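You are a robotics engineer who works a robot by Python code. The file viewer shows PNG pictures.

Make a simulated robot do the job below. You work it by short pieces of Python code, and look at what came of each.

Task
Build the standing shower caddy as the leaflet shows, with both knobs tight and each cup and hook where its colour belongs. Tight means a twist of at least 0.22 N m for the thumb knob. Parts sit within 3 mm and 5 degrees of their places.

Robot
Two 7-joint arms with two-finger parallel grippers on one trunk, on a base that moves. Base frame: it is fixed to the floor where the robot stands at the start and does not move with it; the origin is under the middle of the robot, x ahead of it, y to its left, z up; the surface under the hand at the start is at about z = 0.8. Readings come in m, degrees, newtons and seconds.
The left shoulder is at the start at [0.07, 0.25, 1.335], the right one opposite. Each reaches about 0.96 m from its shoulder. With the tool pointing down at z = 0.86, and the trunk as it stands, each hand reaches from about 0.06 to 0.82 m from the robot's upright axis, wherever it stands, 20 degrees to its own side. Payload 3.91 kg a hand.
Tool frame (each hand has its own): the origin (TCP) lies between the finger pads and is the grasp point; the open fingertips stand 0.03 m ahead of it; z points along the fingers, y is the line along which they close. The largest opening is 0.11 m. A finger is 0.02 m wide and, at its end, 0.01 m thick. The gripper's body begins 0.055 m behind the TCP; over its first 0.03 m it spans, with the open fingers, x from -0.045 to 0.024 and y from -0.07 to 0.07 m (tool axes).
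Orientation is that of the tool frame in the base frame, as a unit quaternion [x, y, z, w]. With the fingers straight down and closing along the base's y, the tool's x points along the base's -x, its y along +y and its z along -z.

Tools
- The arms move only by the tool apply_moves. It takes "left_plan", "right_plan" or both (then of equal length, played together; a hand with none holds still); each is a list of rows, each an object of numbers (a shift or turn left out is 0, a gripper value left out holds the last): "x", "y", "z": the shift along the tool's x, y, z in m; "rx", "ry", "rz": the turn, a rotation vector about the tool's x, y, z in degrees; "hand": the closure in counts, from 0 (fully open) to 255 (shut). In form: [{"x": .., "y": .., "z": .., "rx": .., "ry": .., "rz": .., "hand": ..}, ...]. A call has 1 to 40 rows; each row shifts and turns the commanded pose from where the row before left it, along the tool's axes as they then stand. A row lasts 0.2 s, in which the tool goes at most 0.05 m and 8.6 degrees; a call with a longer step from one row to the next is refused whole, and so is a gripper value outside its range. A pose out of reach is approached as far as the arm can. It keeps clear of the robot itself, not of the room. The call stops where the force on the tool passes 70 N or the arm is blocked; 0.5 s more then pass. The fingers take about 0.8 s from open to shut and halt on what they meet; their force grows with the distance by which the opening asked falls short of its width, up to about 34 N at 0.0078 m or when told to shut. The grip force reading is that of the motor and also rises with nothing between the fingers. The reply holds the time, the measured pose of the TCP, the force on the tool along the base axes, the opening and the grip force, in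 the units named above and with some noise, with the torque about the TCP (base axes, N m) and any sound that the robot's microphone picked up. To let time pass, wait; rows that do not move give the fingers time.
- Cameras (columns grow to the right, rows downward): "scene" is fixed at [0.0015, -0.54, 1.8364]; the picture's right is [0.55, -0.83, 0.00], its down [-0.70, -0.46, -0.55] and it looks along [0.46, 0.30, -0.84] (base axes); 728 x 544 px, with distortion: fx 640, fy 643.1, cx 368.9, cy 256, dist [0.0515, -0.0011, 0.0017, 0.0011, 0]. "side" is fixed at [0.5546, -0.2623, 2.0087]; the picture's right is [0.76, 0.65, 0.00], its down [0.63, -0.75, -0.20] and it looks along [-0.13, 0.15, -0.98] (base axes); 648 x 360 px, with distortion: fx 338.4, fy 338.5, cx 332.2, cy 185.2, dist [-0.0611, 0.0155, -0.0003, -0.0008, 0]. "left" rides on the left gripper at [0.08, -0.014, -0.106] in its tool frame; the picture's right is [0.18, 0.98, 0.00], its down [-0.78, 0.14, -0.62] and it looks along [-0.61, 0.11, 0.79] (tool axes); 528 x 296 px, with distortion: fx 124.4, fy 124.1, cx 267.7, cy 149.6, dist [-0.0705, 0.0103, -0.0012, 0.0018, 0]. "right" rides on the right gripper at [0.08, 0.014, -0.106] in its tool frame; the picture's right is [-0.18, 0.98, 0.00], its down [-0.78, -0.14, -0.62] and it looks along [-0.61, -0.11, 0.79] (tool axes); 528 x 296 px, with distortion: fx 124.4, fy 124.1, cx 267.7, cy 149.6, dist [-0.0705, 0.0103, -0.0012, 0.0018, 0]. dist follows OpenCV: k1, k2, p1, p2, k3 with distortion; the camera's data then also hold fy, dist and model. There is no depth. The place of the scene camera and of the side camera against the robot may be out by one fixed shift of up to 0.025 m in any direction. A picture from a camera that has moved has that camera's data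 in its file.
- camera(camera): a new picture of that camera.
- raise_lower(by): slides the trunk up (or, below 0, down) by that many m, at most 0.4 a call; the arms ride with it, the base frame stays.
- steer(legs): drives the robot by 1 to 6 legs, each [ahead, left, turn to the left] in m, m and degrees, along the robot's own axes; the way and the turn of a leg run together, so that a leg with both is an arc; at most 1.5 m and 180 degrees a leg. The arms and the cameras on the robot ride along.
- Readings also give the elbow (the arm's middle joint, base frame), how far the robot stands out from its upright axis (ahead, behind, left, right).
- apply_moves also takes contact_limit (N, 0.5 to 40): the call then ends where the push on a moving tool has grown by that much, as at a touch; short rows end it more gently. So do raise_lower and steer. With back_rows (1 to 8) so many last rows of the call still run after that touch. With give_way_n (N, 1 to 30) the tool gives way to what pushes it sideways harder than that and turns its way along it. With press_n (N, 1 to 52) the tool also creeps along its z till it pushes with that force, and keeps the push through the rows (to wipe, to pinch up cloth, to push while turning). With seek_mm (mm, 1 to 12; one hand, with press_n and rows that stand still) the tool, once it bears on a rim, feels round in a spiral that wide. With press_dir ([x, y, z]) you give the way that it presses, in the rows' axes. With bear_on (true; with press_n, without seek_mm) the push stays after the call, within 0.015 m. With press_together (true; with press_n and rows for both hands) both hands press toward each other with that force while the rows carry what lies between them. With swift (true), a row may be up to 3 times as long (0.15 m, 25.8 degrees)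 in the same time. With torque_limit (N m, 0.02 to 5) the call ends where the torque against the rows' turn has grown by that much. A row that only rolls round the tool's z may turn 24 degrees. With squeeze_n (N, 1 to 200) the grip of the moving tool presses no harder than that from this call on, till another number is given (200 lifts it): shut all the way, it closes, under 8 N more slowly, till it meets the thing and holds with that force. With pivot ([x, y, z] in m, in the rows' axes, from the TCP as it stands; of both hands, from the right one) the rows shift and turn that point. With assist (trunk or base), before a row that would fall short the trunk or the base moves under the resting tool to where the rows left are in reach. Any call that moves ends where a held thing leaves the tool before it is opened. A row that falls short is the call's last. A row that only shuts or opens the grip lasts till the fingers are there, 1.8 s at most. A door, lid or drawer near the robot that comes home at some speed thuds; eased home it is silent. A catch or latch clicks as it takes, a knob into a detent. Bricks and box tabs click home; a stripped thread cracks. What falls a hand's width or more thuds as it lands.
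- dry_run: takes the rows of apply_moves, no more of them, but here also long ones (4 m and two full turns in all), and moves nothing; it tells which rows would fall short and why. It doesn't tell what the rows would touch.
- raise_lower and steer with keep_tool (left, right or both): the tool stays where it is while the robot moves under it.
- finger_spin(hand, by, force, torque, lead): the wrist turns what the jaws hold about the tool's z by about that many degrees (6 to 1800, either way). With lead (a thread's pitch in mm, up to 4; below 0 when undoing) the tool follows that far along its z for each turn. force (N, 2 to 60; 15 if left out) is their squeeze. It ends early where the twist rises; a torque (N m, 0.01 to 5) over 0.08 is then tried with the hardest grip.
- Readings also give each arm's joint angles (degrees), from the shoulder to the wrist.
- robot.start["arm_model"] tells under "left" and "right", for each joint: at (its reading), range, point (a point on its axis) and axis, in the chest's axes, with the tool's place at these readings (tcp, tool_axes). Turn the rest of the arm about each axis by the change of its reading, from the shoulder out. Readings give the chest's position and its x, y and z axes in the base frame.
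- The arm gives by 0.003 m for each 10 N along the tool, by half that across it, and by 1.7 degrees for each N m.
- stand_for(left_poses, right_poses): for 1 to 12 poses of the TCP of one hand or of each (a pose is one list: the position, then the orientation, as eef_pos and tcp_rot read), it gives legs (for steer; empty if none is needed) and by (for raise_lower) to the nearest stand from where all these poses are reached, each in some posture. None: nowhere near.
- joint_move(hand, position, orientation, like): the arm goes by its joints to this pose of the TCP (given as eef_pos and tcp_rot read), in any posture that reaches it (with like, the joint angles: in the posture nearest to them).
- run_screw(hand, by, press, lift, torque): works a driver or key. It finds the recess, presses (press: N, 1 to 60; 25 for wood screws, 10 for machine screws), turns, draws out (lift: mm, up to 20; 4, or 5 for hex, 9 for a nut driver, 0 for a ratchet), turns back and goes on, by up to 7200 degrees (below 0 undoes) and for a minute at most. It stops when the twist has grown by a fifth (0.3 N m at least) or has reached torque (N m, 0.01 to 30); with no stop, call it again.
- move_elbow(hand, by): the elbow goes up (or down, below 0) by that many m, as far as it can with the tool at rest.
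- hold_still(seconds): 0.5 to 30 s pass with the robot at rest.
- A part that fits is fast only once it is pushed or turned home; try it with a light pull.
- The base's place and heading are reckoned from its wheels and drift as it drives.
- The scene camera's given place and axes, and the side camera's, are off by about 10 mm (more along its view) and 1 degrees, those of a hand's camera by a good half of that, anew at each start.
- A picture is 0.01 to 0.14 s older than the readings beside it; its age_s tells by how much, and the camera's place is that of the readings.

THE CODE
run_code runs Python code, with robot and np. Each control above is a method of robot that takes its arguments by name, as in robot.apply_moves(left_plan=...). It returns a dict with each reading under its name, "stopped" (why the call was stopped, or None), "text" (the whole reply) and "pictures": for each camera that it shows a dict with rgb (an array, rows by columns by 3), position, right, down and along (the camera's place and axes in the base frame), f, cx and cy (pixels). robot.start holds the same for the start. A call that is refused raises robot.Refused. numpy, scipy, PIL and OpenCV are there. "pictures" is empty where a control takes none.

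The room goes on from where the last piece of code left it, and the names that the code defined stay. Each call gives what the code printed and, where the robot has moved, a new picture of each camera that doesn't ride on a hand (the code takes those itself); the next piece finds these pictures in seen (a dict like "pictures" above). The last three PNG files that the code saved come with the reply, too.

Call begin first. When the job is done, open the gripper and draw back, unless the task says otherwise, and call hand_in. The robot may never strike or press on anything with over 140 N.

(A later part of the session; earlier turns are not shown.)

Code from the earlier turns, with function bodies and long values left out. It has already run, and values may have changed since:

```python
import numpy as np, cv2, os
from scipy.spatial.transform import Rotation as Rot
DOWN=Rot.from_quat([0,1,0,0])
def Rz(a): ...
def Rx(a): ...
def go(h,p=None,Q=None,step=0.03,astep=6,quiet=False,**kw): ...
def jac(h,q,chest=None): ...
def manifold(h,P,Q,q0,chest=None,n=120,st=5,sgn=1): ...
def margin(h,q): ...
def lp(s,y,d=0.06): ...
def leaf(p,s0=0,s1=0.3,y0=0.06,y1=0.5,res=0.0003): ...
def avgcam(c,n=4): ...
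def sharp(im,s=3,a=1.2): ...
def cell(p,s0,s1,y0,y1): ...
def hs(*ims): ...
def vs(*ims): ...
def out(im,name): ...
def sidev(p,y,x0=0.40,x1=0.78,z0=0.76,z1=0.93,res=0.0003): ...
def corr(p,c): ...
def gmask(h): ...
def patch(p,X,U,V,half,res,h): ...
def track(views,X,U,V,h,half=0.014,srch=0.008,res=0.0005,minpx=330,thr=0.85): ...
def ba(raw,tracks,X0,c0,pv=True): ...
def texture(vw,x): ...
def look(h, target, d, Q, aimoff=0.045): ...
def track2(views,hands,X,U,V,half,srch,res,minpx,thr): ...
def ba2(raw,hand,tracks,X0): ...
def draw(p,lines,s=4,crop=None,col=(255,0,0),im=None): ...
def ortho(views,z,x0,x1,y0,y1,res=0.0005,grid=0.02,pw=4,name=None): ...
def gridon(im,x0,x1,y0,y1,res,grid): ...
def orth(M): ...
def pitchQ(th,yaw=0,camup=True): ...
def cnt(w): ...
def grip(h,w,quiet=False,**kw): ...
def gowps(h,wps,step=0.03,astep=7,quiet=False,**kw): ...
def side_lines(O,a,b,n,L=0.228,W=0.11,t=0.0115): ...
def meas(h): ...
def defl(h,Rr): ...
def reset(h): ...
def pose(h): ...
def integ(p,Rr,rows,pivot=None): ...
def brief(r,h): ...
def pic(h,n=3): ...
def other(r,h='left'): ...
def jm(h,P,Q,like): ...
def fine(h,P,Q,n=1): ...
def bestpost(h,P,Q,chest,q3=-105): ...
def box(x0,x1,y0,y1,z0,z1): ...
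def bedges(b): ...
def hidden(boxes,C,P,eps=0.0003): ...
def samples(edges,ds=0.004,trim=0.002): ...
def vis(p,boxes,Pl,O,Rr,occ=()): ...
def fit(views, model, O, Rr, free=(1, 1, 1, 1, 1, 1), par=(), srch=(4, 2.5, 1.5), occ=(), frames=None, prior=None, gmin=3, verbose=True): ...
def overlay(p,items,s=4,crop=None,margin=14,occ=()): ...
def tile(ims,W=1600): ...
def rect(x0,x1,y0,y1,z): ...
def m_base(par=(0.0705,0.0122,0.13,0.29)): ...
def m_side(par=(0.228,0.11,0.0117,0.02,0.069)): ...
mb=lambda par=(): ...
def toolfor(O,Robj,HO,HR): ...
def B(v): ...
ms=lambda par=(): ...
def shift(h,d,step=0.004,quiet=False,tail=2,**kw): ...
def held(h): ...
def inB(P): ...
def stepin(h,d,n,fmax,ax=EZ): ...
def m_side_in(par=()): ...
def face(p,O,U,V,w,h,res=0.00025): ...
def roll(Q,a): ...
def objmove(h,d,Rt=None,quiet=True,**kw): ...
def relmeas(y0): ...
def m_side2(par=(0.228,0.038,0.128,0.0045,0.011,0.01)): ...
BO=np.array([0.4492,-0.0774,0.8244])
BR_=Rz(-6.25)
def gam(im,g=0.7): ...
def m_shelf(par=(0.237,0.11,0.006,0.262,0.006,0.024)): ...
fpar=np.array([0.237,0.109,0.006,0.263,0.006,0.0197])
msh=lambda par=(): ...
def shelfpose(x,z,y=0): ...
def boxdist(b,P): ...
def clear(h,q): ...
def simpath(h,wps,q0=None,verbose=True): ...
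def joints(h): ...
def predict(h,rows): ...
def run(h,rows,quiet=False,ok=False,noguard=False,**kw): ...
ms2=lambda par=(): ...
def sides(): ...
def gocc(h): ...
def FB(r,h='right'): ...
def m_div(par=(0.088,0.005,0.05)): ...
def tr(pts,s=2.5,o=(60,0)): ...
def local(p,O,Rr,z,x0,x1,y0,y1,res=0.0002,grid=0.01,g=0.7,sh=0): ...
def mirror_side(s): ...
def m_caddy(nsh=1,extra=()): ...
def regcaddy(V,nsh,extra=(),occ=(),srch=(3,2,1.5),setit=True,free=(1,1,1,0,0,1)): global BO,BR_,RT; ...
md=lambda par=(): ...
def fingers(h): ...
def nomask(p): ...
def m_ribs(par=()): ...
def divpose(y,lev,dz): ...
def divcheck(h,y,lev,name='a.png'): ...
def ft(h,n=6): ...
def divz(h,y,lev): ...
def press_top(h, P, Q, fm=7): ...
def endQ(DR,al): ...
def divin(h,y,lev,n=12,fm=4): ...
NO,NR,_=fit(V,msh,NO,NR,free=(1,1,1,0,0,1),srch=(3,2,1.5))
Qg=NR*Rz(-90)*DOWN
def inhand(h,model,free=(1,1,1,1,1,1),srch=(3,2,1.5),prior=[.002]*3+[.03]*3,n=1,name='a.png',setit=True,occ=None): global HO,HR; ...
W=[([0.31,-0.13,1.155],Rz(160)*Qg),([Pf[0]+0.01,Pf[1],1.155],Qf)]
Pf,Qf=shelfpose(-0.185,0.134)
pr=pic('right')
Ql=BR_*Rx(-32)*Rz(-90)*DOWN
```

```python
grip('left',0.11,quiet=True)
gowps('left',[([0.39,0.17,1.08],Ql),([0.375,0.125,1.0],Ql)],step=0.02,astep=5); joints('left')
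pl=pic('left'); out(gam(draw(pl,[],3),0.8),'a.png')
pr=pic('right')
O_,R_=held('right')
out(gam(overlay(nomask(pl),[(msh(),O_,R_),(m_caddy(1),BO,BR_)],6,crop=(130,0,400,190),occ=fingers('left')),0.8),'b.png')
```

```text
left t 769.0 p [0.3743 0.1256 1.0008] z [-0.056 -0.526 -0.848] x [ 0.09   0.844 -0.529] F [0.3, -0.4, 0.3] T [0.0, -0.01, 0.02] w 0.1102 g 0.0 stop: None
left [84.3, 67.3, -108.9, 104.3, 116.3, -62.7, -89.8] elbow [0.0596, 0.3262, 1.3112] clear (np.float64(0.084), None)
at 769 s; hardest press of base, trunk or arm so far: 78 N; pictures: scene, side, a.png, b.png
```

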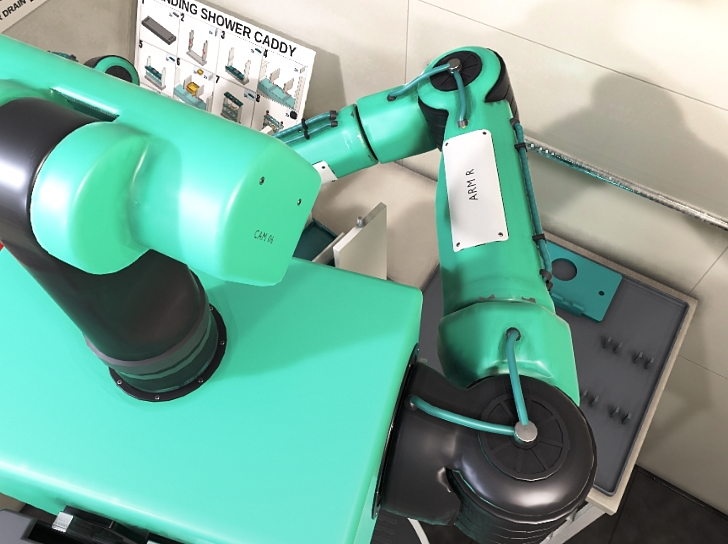

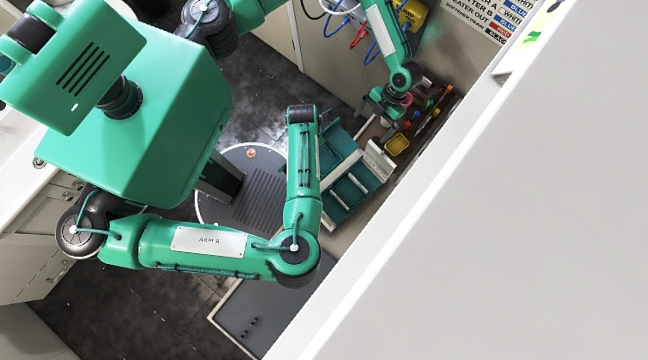

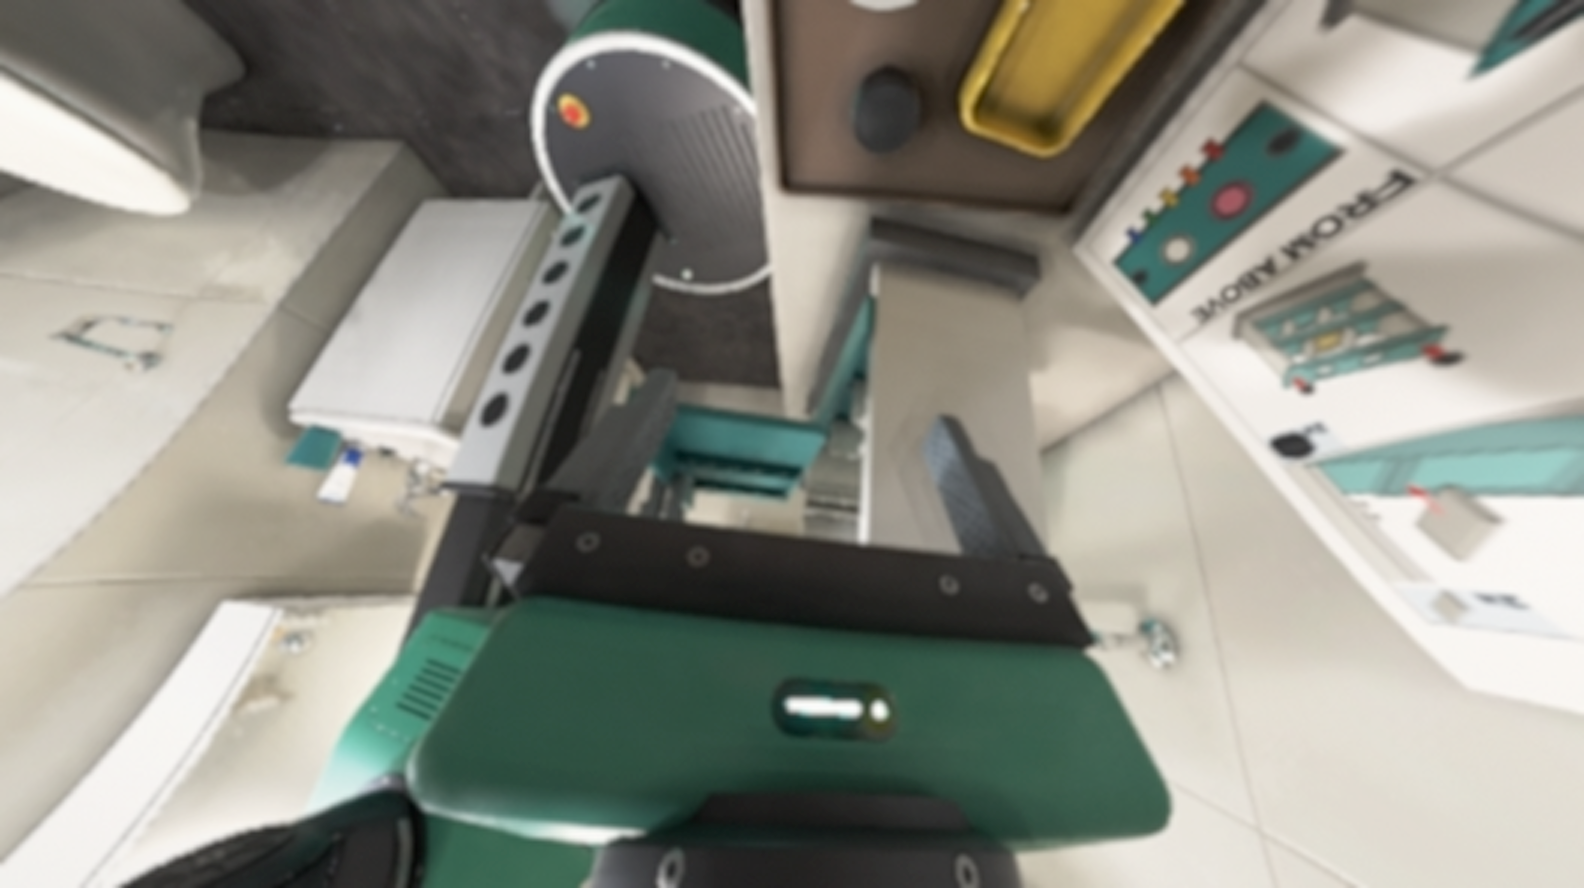

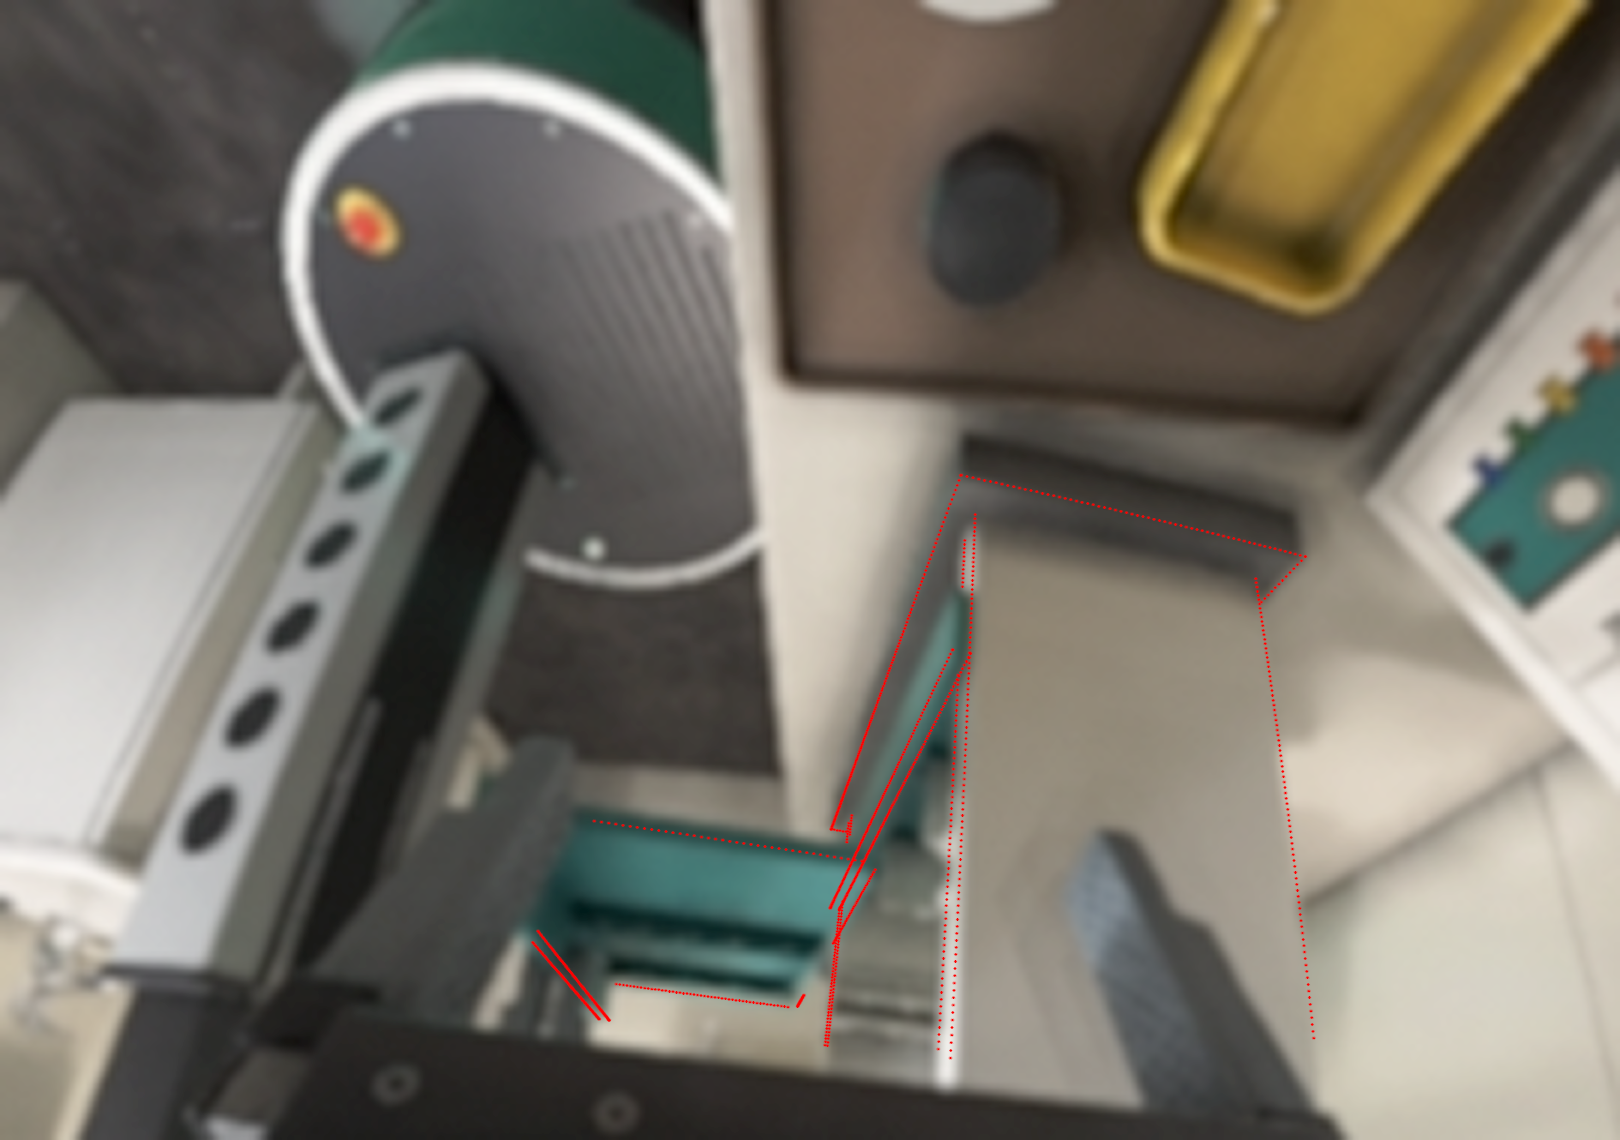

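```python
occ=fingers('left')+fingers('right')+[(m_caddy(1)[0],BO,BR_)]
def msh2(par=()):
    bx,E=m_shelf(fpar); W,D,t=fpar[:3]
    E=E+[(np.array([0.002,s*W/2,-t]),np.array([D-0.005,s*W/2,-t])) for s in(1,-1)]
    return bx,E
O1,R1,_=fit([nomask(pl),nomask(pr)],msh2,O_,R_,srch=(3,2,1.5),occ=occ,prior=[.002]*3+[.03]*3)
print(np.round(inB(O1)*1000,1),np.round((BR_.inv()*R1).as_euler('xyz',degrees=True),2))
for s in(1,-1): print(np.round(inB(O1+R1.apply([0.109,s*0.1185,0]))*1000,1))
crop=(210,125,300,180)
out(vs(gam(draw(pl,[],14,crop),0.8),gam(overlay(nomask(pl),[(msh2(),O1,R1)],14,crop,occ=occ),0.8)),'a.png')
regcaddy([nomask(pl)],1,occ=fingers('left')+[(msh()[0],O1,R1)],setit=False)
regcaddy([nomask(pr)],1,occ=fingers('right')+[(msh()[0],O1,R1)],setit=False)
```

```text
fit n 180 rms 0.22 O [ 0.2655 -0.0558  0.9573] dO [-0.4 -0.1 -1.1] dR [1.72 0.12 0.15] par [] sd [0.1 0.2 0.3 1.5 2.7 1.5]
[-185.7   -0.1  133. ] [2.1  0.55 0.29]
[-77.2 118.8 136.3]
[ -76.1 -118.   127.6]
fit n 271 rms 0.25 O [ 0.4497 -0.0777  0.8236] dO [-0.3 -1.3 -0.7] dR [ 0.    0.   -0.42] par [] sd [0.2 0.3 0.4 0.  0.  1.5]
caddy [ 0.4497 -0.0777  0.8236] -6.85
fit n 111 rms 0.21 O [ 0.4483 -0.0739  0.8243] dO [-1.7  2.5 -0. ] dR [ 0.    0.   -0.23] par [] sd [0.2 0.5 0.2 0.  0.  1.7]
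caddy [ 0.4483 -0.0739  0.8243] -6.67
at 769 s; hardest press of base, trunk or arm so far: 78 N; pictures: a.png
```

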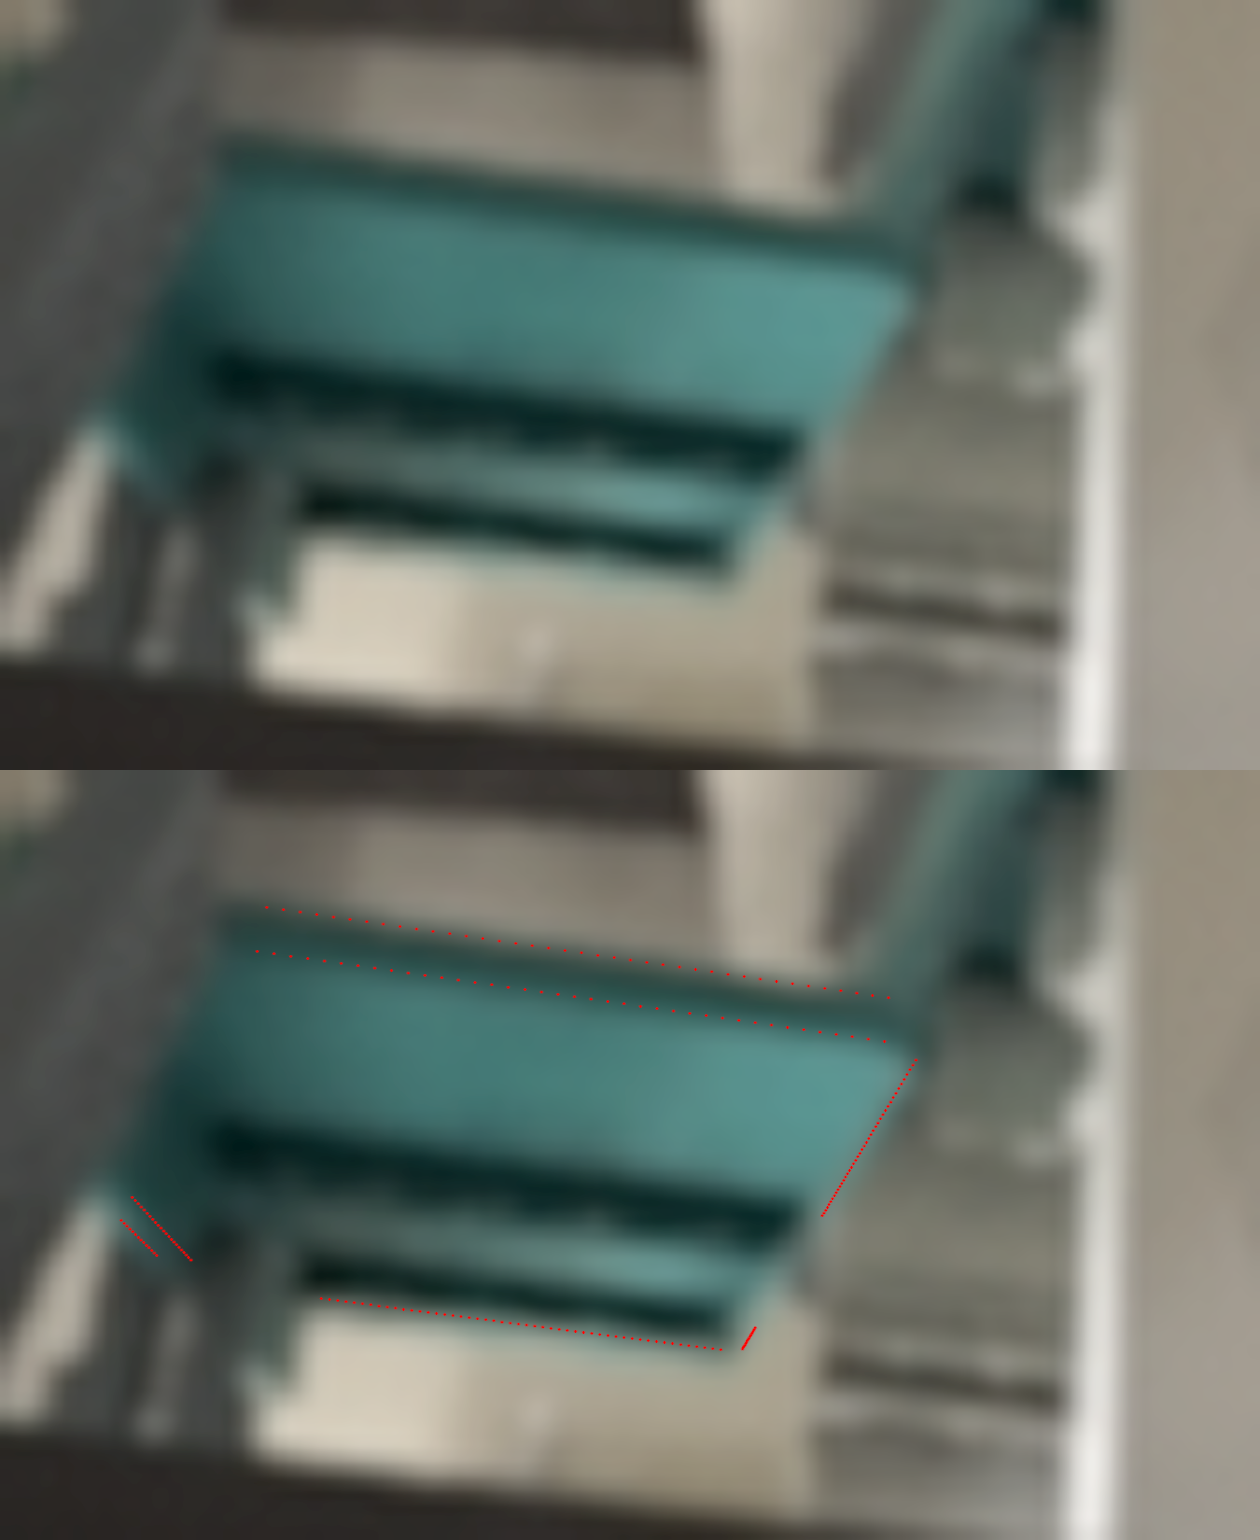

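```python
def msh3(par=()):
    bx,E=m_shelf(fpar); W,D,t=fpar[:3]
    E=[E[0]]+E[2:]+[(np.array([0.002,W/2,-t]),np.array([D-0.005,W/2,-t]))]
    return bx,E
O1,R1,_=fit([nomask(pl),nomask(pr)],msh3,O_,R_,srch=(2,1.5),occ=occ,prior=[.0005]*3+[.02]*3)
print(np.round(inB(O1)*1000,1),np.round((BR_.inv()*R1).as_euler('xyz',degrees=True),2))
for s in(1,-1): print(np.round(inB(O1+R1.apply([0.109,s*0.1185,0]))*1000,1))
print('model',np.round(inB(O_)*1000,1),np.round((BR_.inv()*R_).as_euler('xyz',degrees=True),2))
# rails of the right side and ribs for reference
L=[[B([x,-0.1145,z]) for x in(-0.055,0.055)] for z in(0.1257,0.1343)]+[[B([-0.055,0.1305,z]),B([-0.055,0.1185,z]),B([-0.055,0.1125,z])] for z in(0.1257,0.1343)]
L+=[[O1+R1.apply([x,-0.1185,0]) for x in(0,0.109)]]+[[O1+R1.apply([x,y,0.008]) for x in(0.008,0.103)] for y in(-0.048,0.048)]+[[O1+R1.apply([x,y,0.0]) for x in(0.008,0.103)] for y in(-0.036,0.048)]
out(vs(gam(draw(pl,L,14,crop),0.8),gam(overlay(nomask(pl),[(msh3(),O1,R1)],14,crop,occ=occ),0.8)),'a.png')
```

```text
fit n 156 rms 0.21 O [ 0.2654 -0.0558  0.9583] dO [-0.5 -0.1 -0.1] dR [1.31 0.35 0.11] par [] sd [0.1 0.2 0.4 2.7 2.6 1.5]
[-185.7   -0.2  134. ] [1.67 0.73 0.25]
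[-77.2 118.7 136. ]
[ -76.3 -118.2  129.1]
model [-185.3   -0.   134.1] [0.4  0.24 0.12]
at 769 s; hardest press of base, trunk or arm so far: 78 N; pictures: a.png
```

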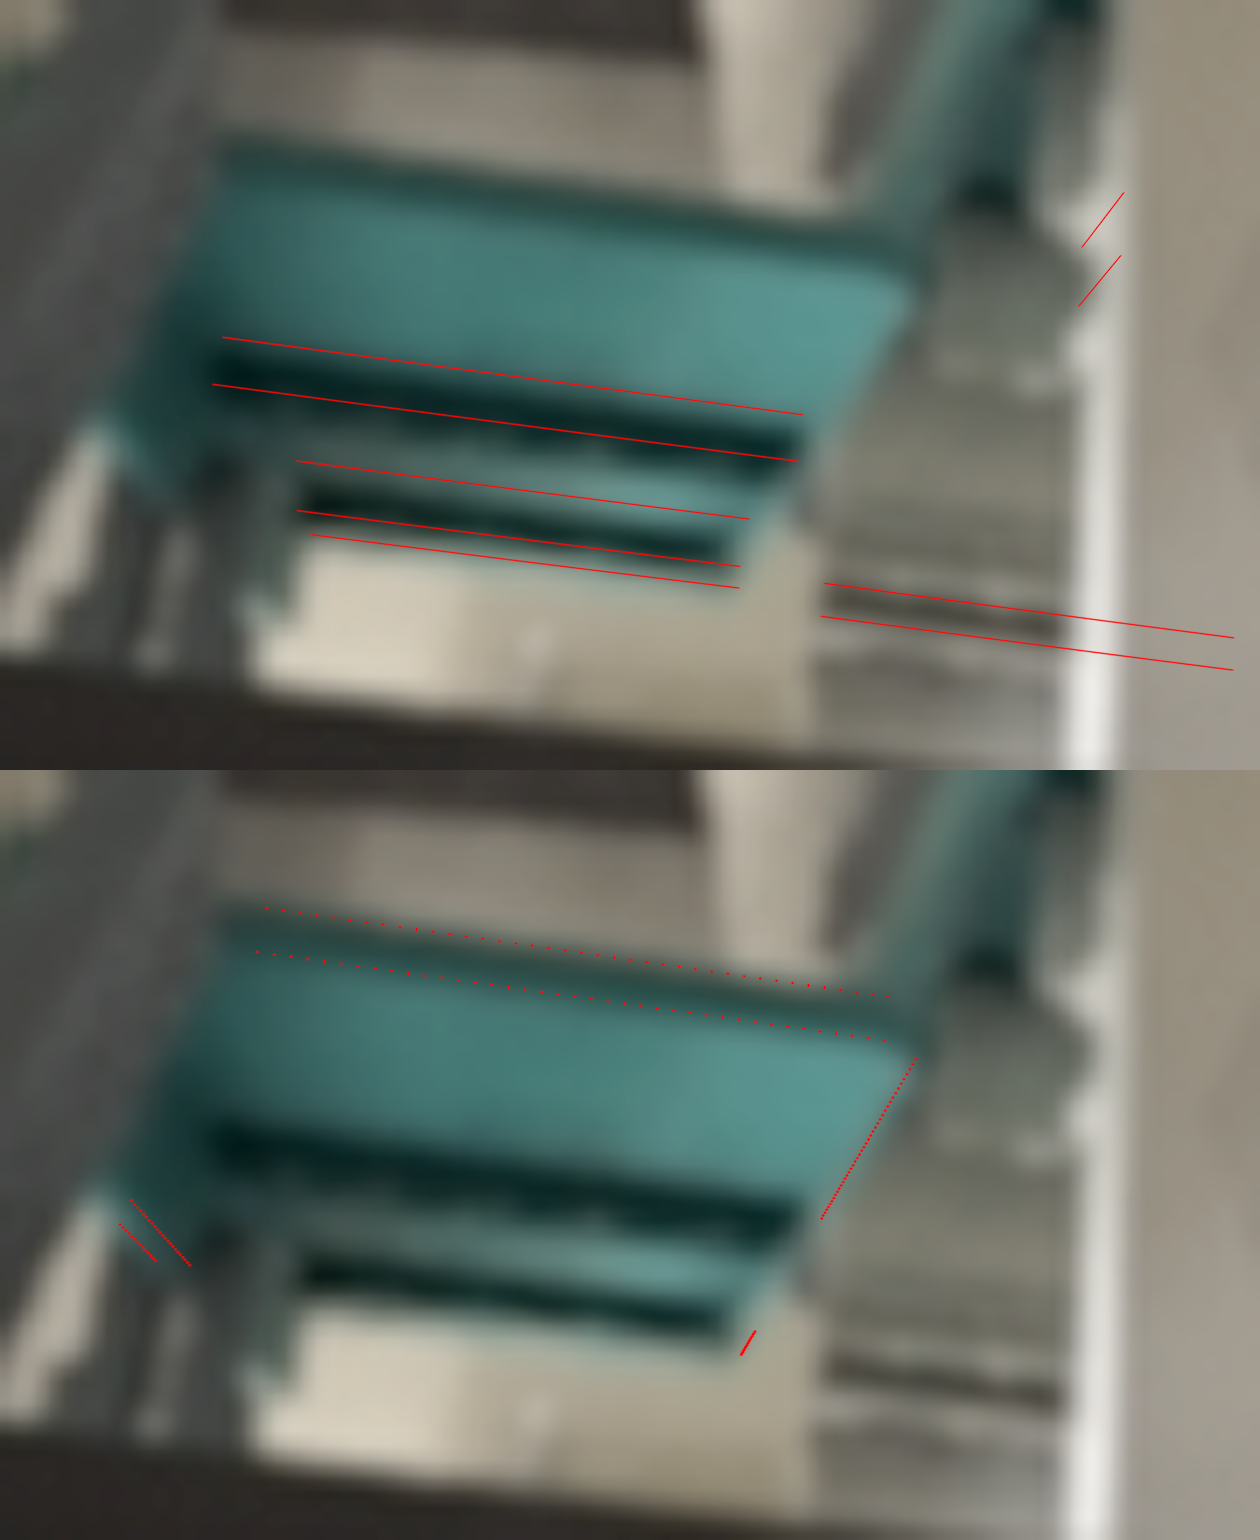

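```python
p,Rr=pose('right')
O1=B([-0.1856,-0.0001,0.1350]); R1=BR_*Rot.from_euler('xyz',[0.8,0.6,0.2],degrees=True)
HO,HR=Rr.inv().apply(O1-p),Rr.inv()*R1
P,Q=shelfpose(-0.170,0.133); print(fine('right',P,Q,2))
def shview():
    global pl
    pl=pic('left'); O1,R1=held('right')
    L=[[B([x,-0.1145,z]) for x in(-0.055,0.055)] for z in(0.1257,0.1343)]+[[B([-0.055,0.1305,z]),B([-0.055,0.1185,z]),B([-0.055,0.1125,z])] for z in(0.1257,0.1343)]
    L+=[[O1+R1.apply([x,y,z]) for x in(0,0.109)] for y,z in[(-0.1185,0),(0.1185,0),(0.1185,-0.006)]]
    crop=(210,125,300,180); out(vs(sharp(gam(draw(pl,[],14,crop),0.8),14,1.0),gam(draw(pl,L,14,crop),0.8)),'a.png')
shview()
```

```text
(array([ 0.3, -0.1,  0.3]), array([0.06, 0.27, 0.06]))
at 771 s; hardest press of base, trunk or arm so far: 78 N; pictures: scene, side, a.png
```

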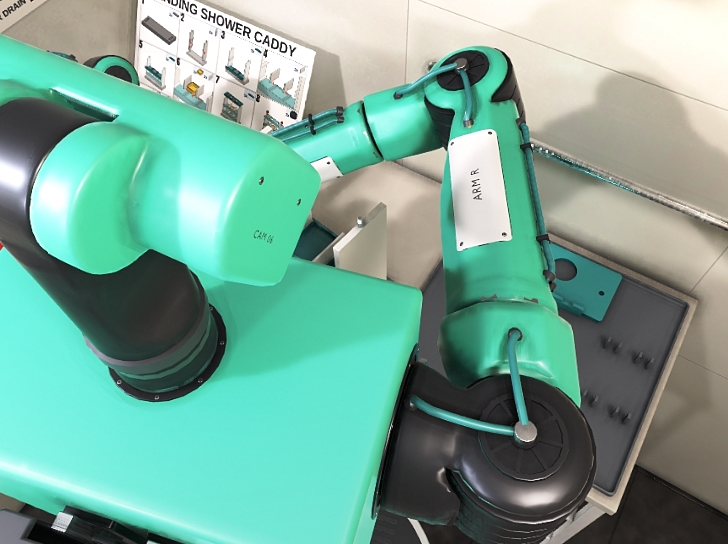

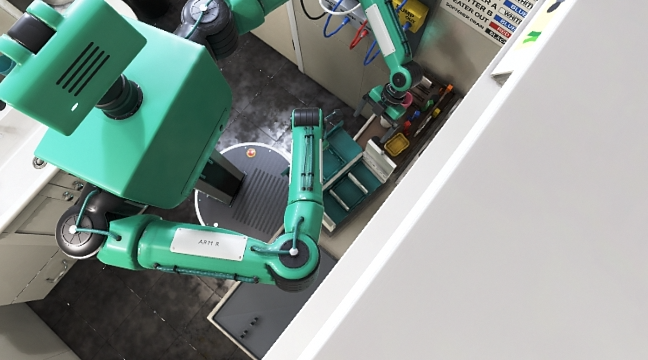

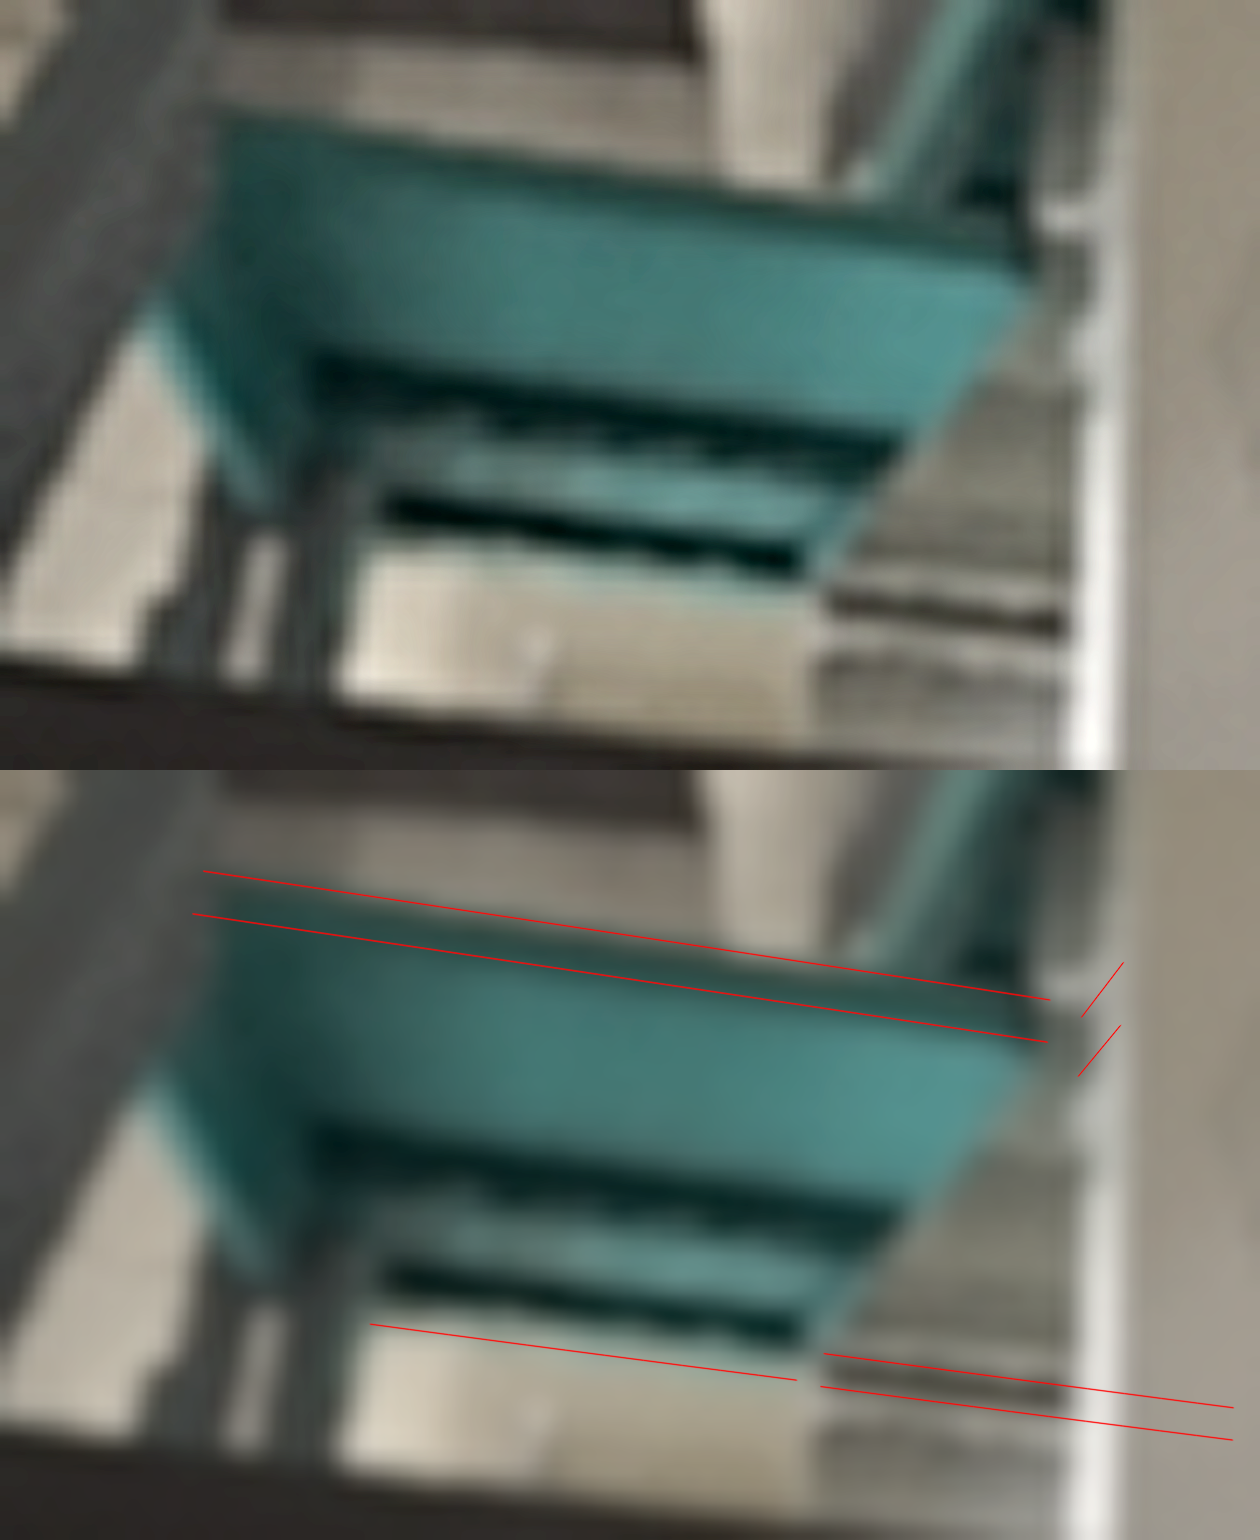

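```python
shift('right',[0,0,0.0003],quiet=True)
def slide(h,d,step=0.002,cl=4):
    r=shift(h,BR_.apply([d,0,0]),step=step,contact_limit=cl,quiet=True,tail=3); pm,Rm=meas(h)
    print(np.round(inB(pm+Rm.apply(HO))*1000,1),'F',np.round(BR_.inv().apply(r[h+'_wrist_force']),1),'T',np.round(BR_.inv().apply(r[h+'_ft_torque']),2),r['stopped']); return r
r=slide('right',0.012)
if not r['stopped']: r=slide('right',0.015)
if not r['stopped']: r=slide('right',0.03,0.003)
shview()
```

```text
[-158.5    0.7  132.8] F [-0.2  0.1 -1.6] T [-0.    0.09  0.01] None
[-144.     0.6  133.4] F [ 0.6 -0.2 -1.5] T [-0.    0.09 -0.06] None
[-113.3    0.3  133.4] F [ 0.3 -0.5 -1.9] T [-0.02  0.09 -0.05] None
at 779 s; hardest press of base, trunk or arm so far: 78 N; pictures: scene, side, a.png
```

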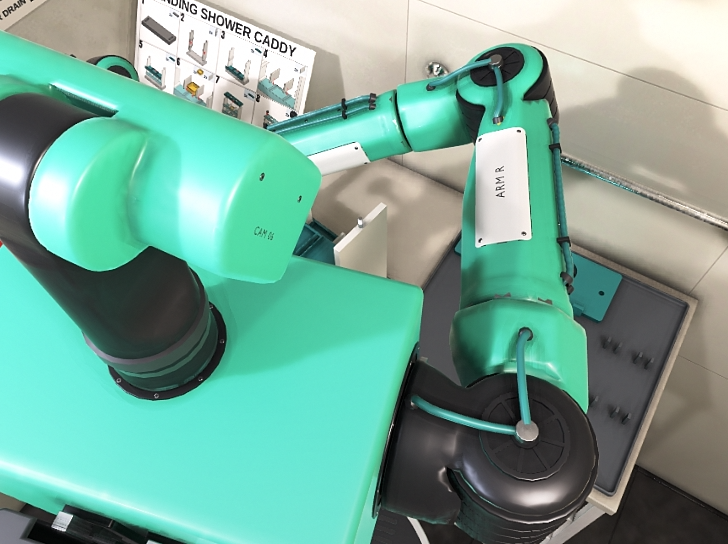

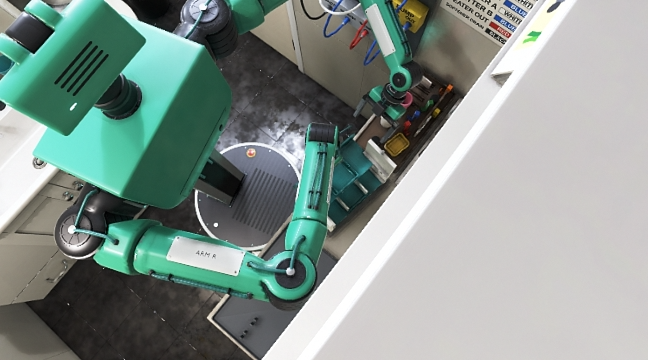

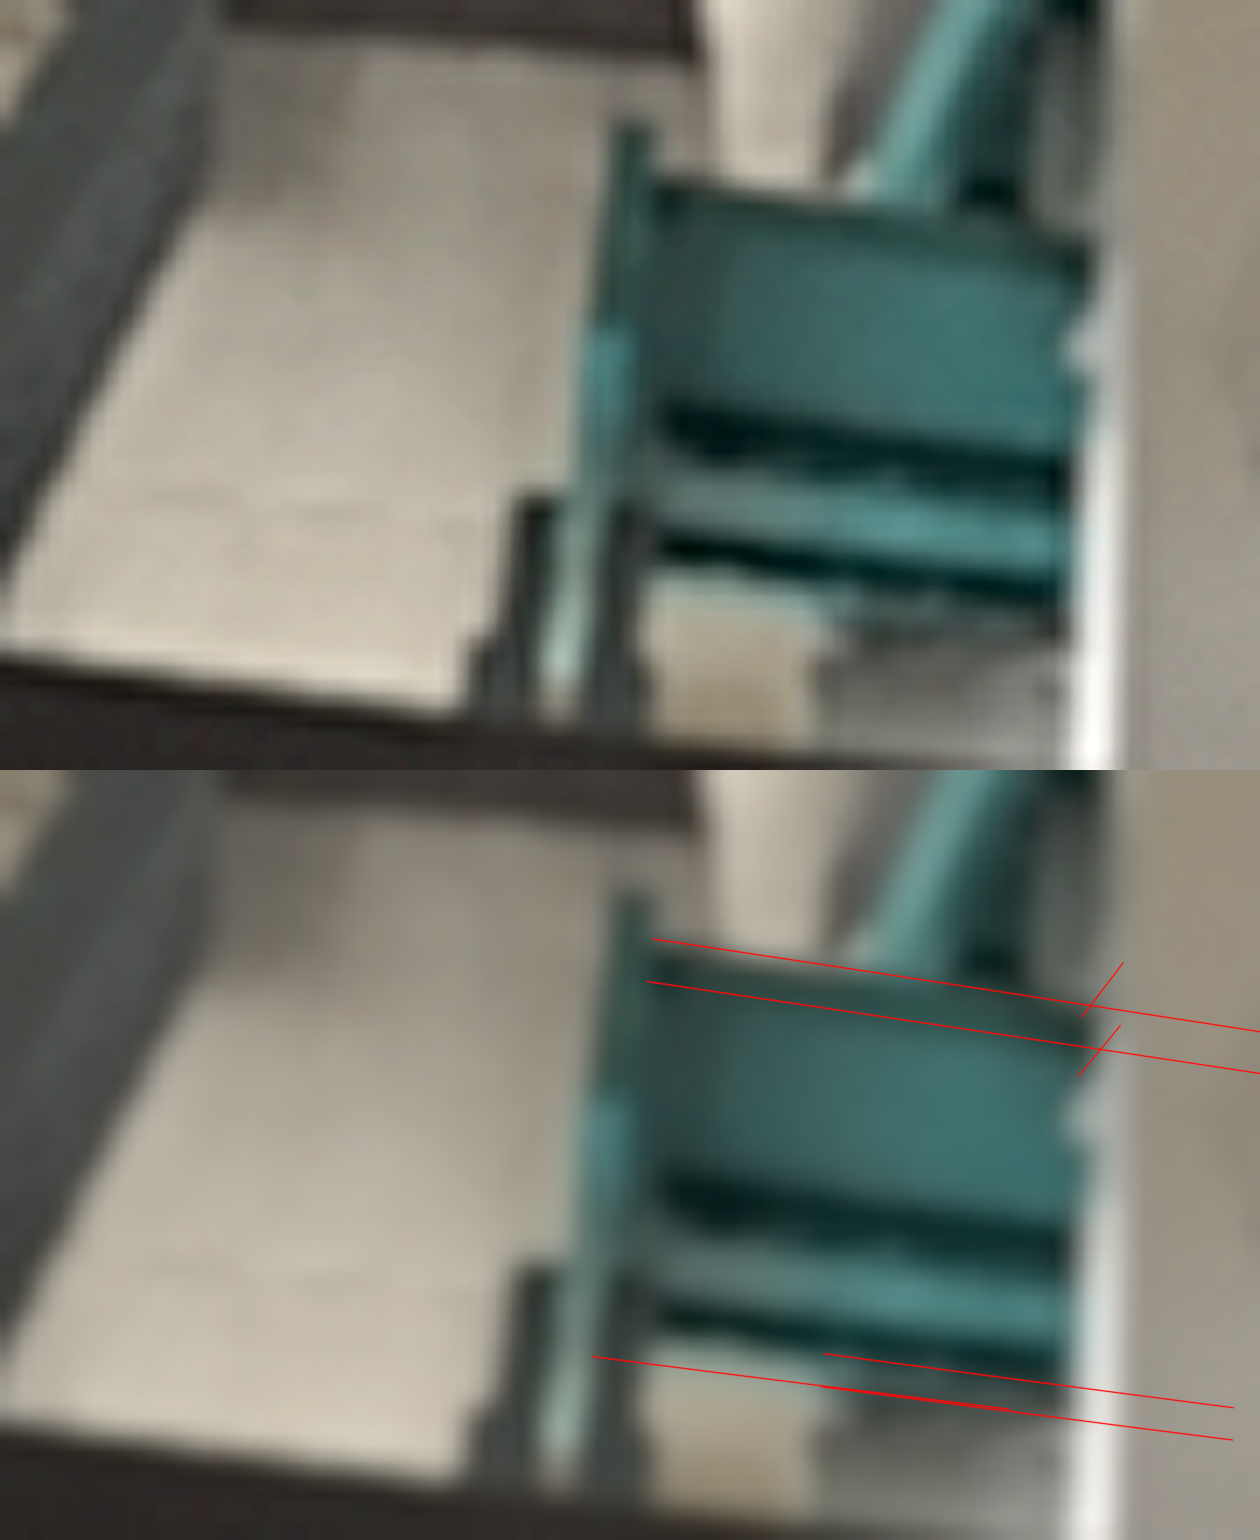

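```python
r=slide('right',0.045,0.003)
joints('right')
if not r['stopped']: r=slide('right',0.010,0.0015,3)
for i in range(7):
    r=slide('right',0.001,0.001,3)
    if r['stopped'] or BR_.inv().apply(r['right_wrist_force'])[0]<-2 or inB(held('right')[0])[0]>-0.0545: break
shview()
```

```text
[-67.5  -0.8 133.2] F [ 0.1 -0.2 -2.5] T [-0.01  0.08 -0.02] None
right [89.4, -3.8, -112.3, 96.4, 86.6, -68.2, -145.0] elbow [0.521, -0.3838, 1.3274] clear (np.float64(0.081), np.float64(0.224))
[-57.8   0.1 133.2] F [-0.1 -0.3 -3.2] T [0.14 0.07 0.01] None
[-57.5   0.2 133.2] F [-0.7 -0.4 -3.3] T [ 0.08  0.11 -0.05] None
[-56.4   0.2 132.9] F [ 0.  -1.  -3.5] T [ 0.11  0.09 -0.05] None
[-55.9   0.2 132.9] F [-0.6 -0.7 -3.8] T [0.02 0.12 0.  ] None
[-55.2  -0.8 133.6] F [-1.9 -0.6 -2.4] T [-0.01  0.16 -0.01] None
[-53.5   0.4 133.9] F [-3.6 -0.8 -1. ] T [-0.01  0.15 -0.03] None
at 790 s; hardest press of base, trunk or arm so far: 78 N; pictures: scene, side, a.png
```

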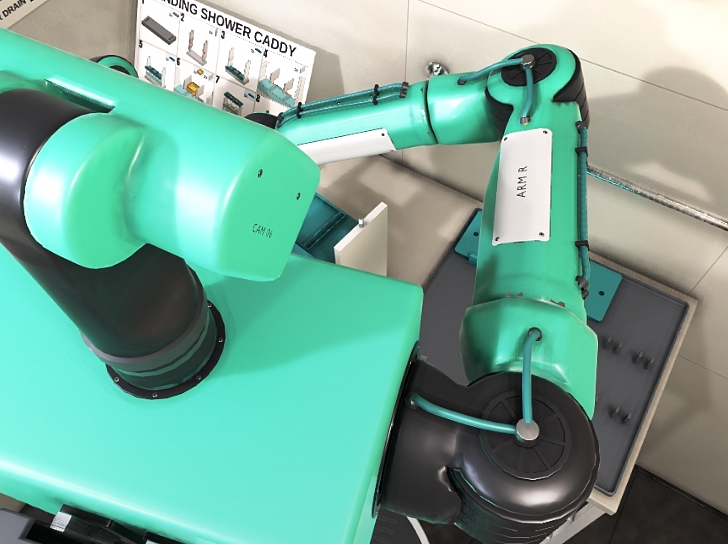

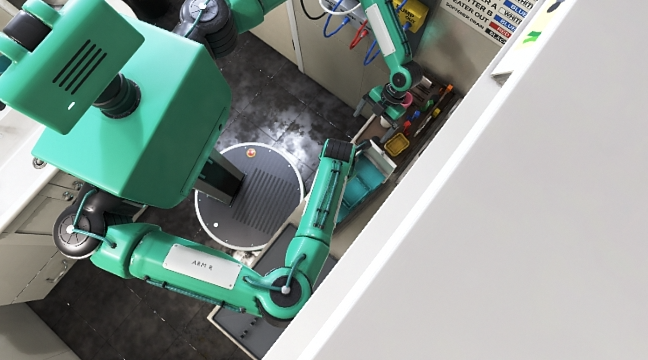

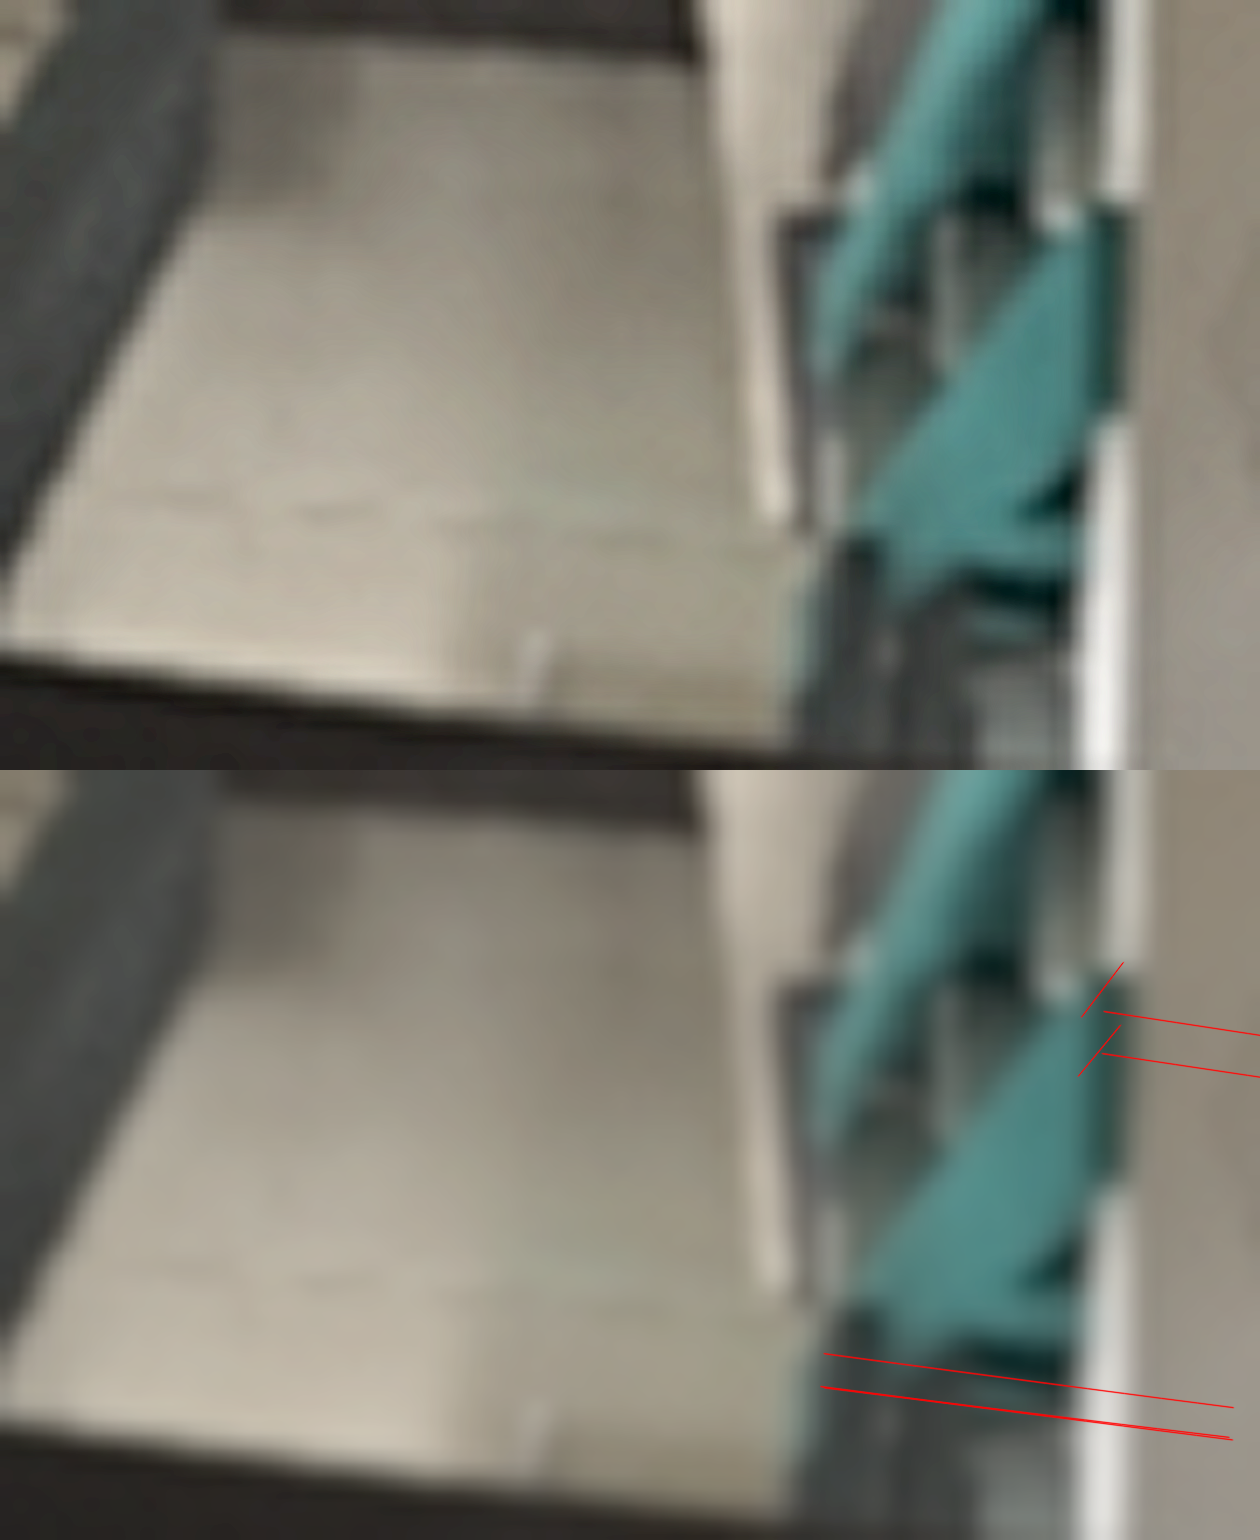

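```python
r=shift('right',BR_.apply([-0.0008,0,-0.0012]),step=0.001,tail=3)
grip('right',0.015)
shift('right',[0,0,0.03],step=0.004,quiet=True)
shview()
p,Rr=pose('right')
go('right',[p[0]-0.005,p[1],1.15],Rr,step=0.02,quiet=True); grip('right',0.1,quiet=True)
pr=pic('right'); pl=pic('left')
out(gam(draw(pr,[],3),0.8),'b.png')
regcaddy([nomask(pl)],2,occ=fingers('left'),setit=False); regcaddy([nomask(pr)],2,occ=fingers('right'),setit=False)
```

```text
right t 790.8 p [ 0.3923 -0.0703  0.9953] z [ 0.001 -0.007 -1.   ] x [ 0.11   0.994 -0.007] F [-3.4, -0.3, -1.3] T [0.02, 0.11, -0.07] w 0.0053 g 33.7 stop: None
right t 791.4 p [ 0.3946 -0.0683  0.9942] z [ 0.004 -0.002 -1.   ] x [ 0.113  0.994 -0.001] F [-0.5, -0.5, -0.1] T [0.02, 0.01, 0.0] w 0.0153 g 0.0 stop: None
fit n 370 rms 0.25 O [ 0.4482 -0.0758  0.8259] dO [-1.8  0.7  1.6] dR [ 0.    0.   -0.96] par [] sd [0.2 0.3 0.4 0.  0.  1.4]
caddy [ 0.4482 -0.0758  0.8259] -7.4
fit n 257 rms 0.19 O [ 0.45   -0.0755  0.8225] dO [ 0.   1.  -1.8] dR [ 0.    0.   -0.08] par [] sd [0.1 0.1 0.3 0.  0.  0.7]
caddy [ 0.45   -0.0755  0.8225] -6.51
at 797 s; hardest press of base, trunk or arm so far: 78 N; pictures: scene, side, a.png, b.png
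```

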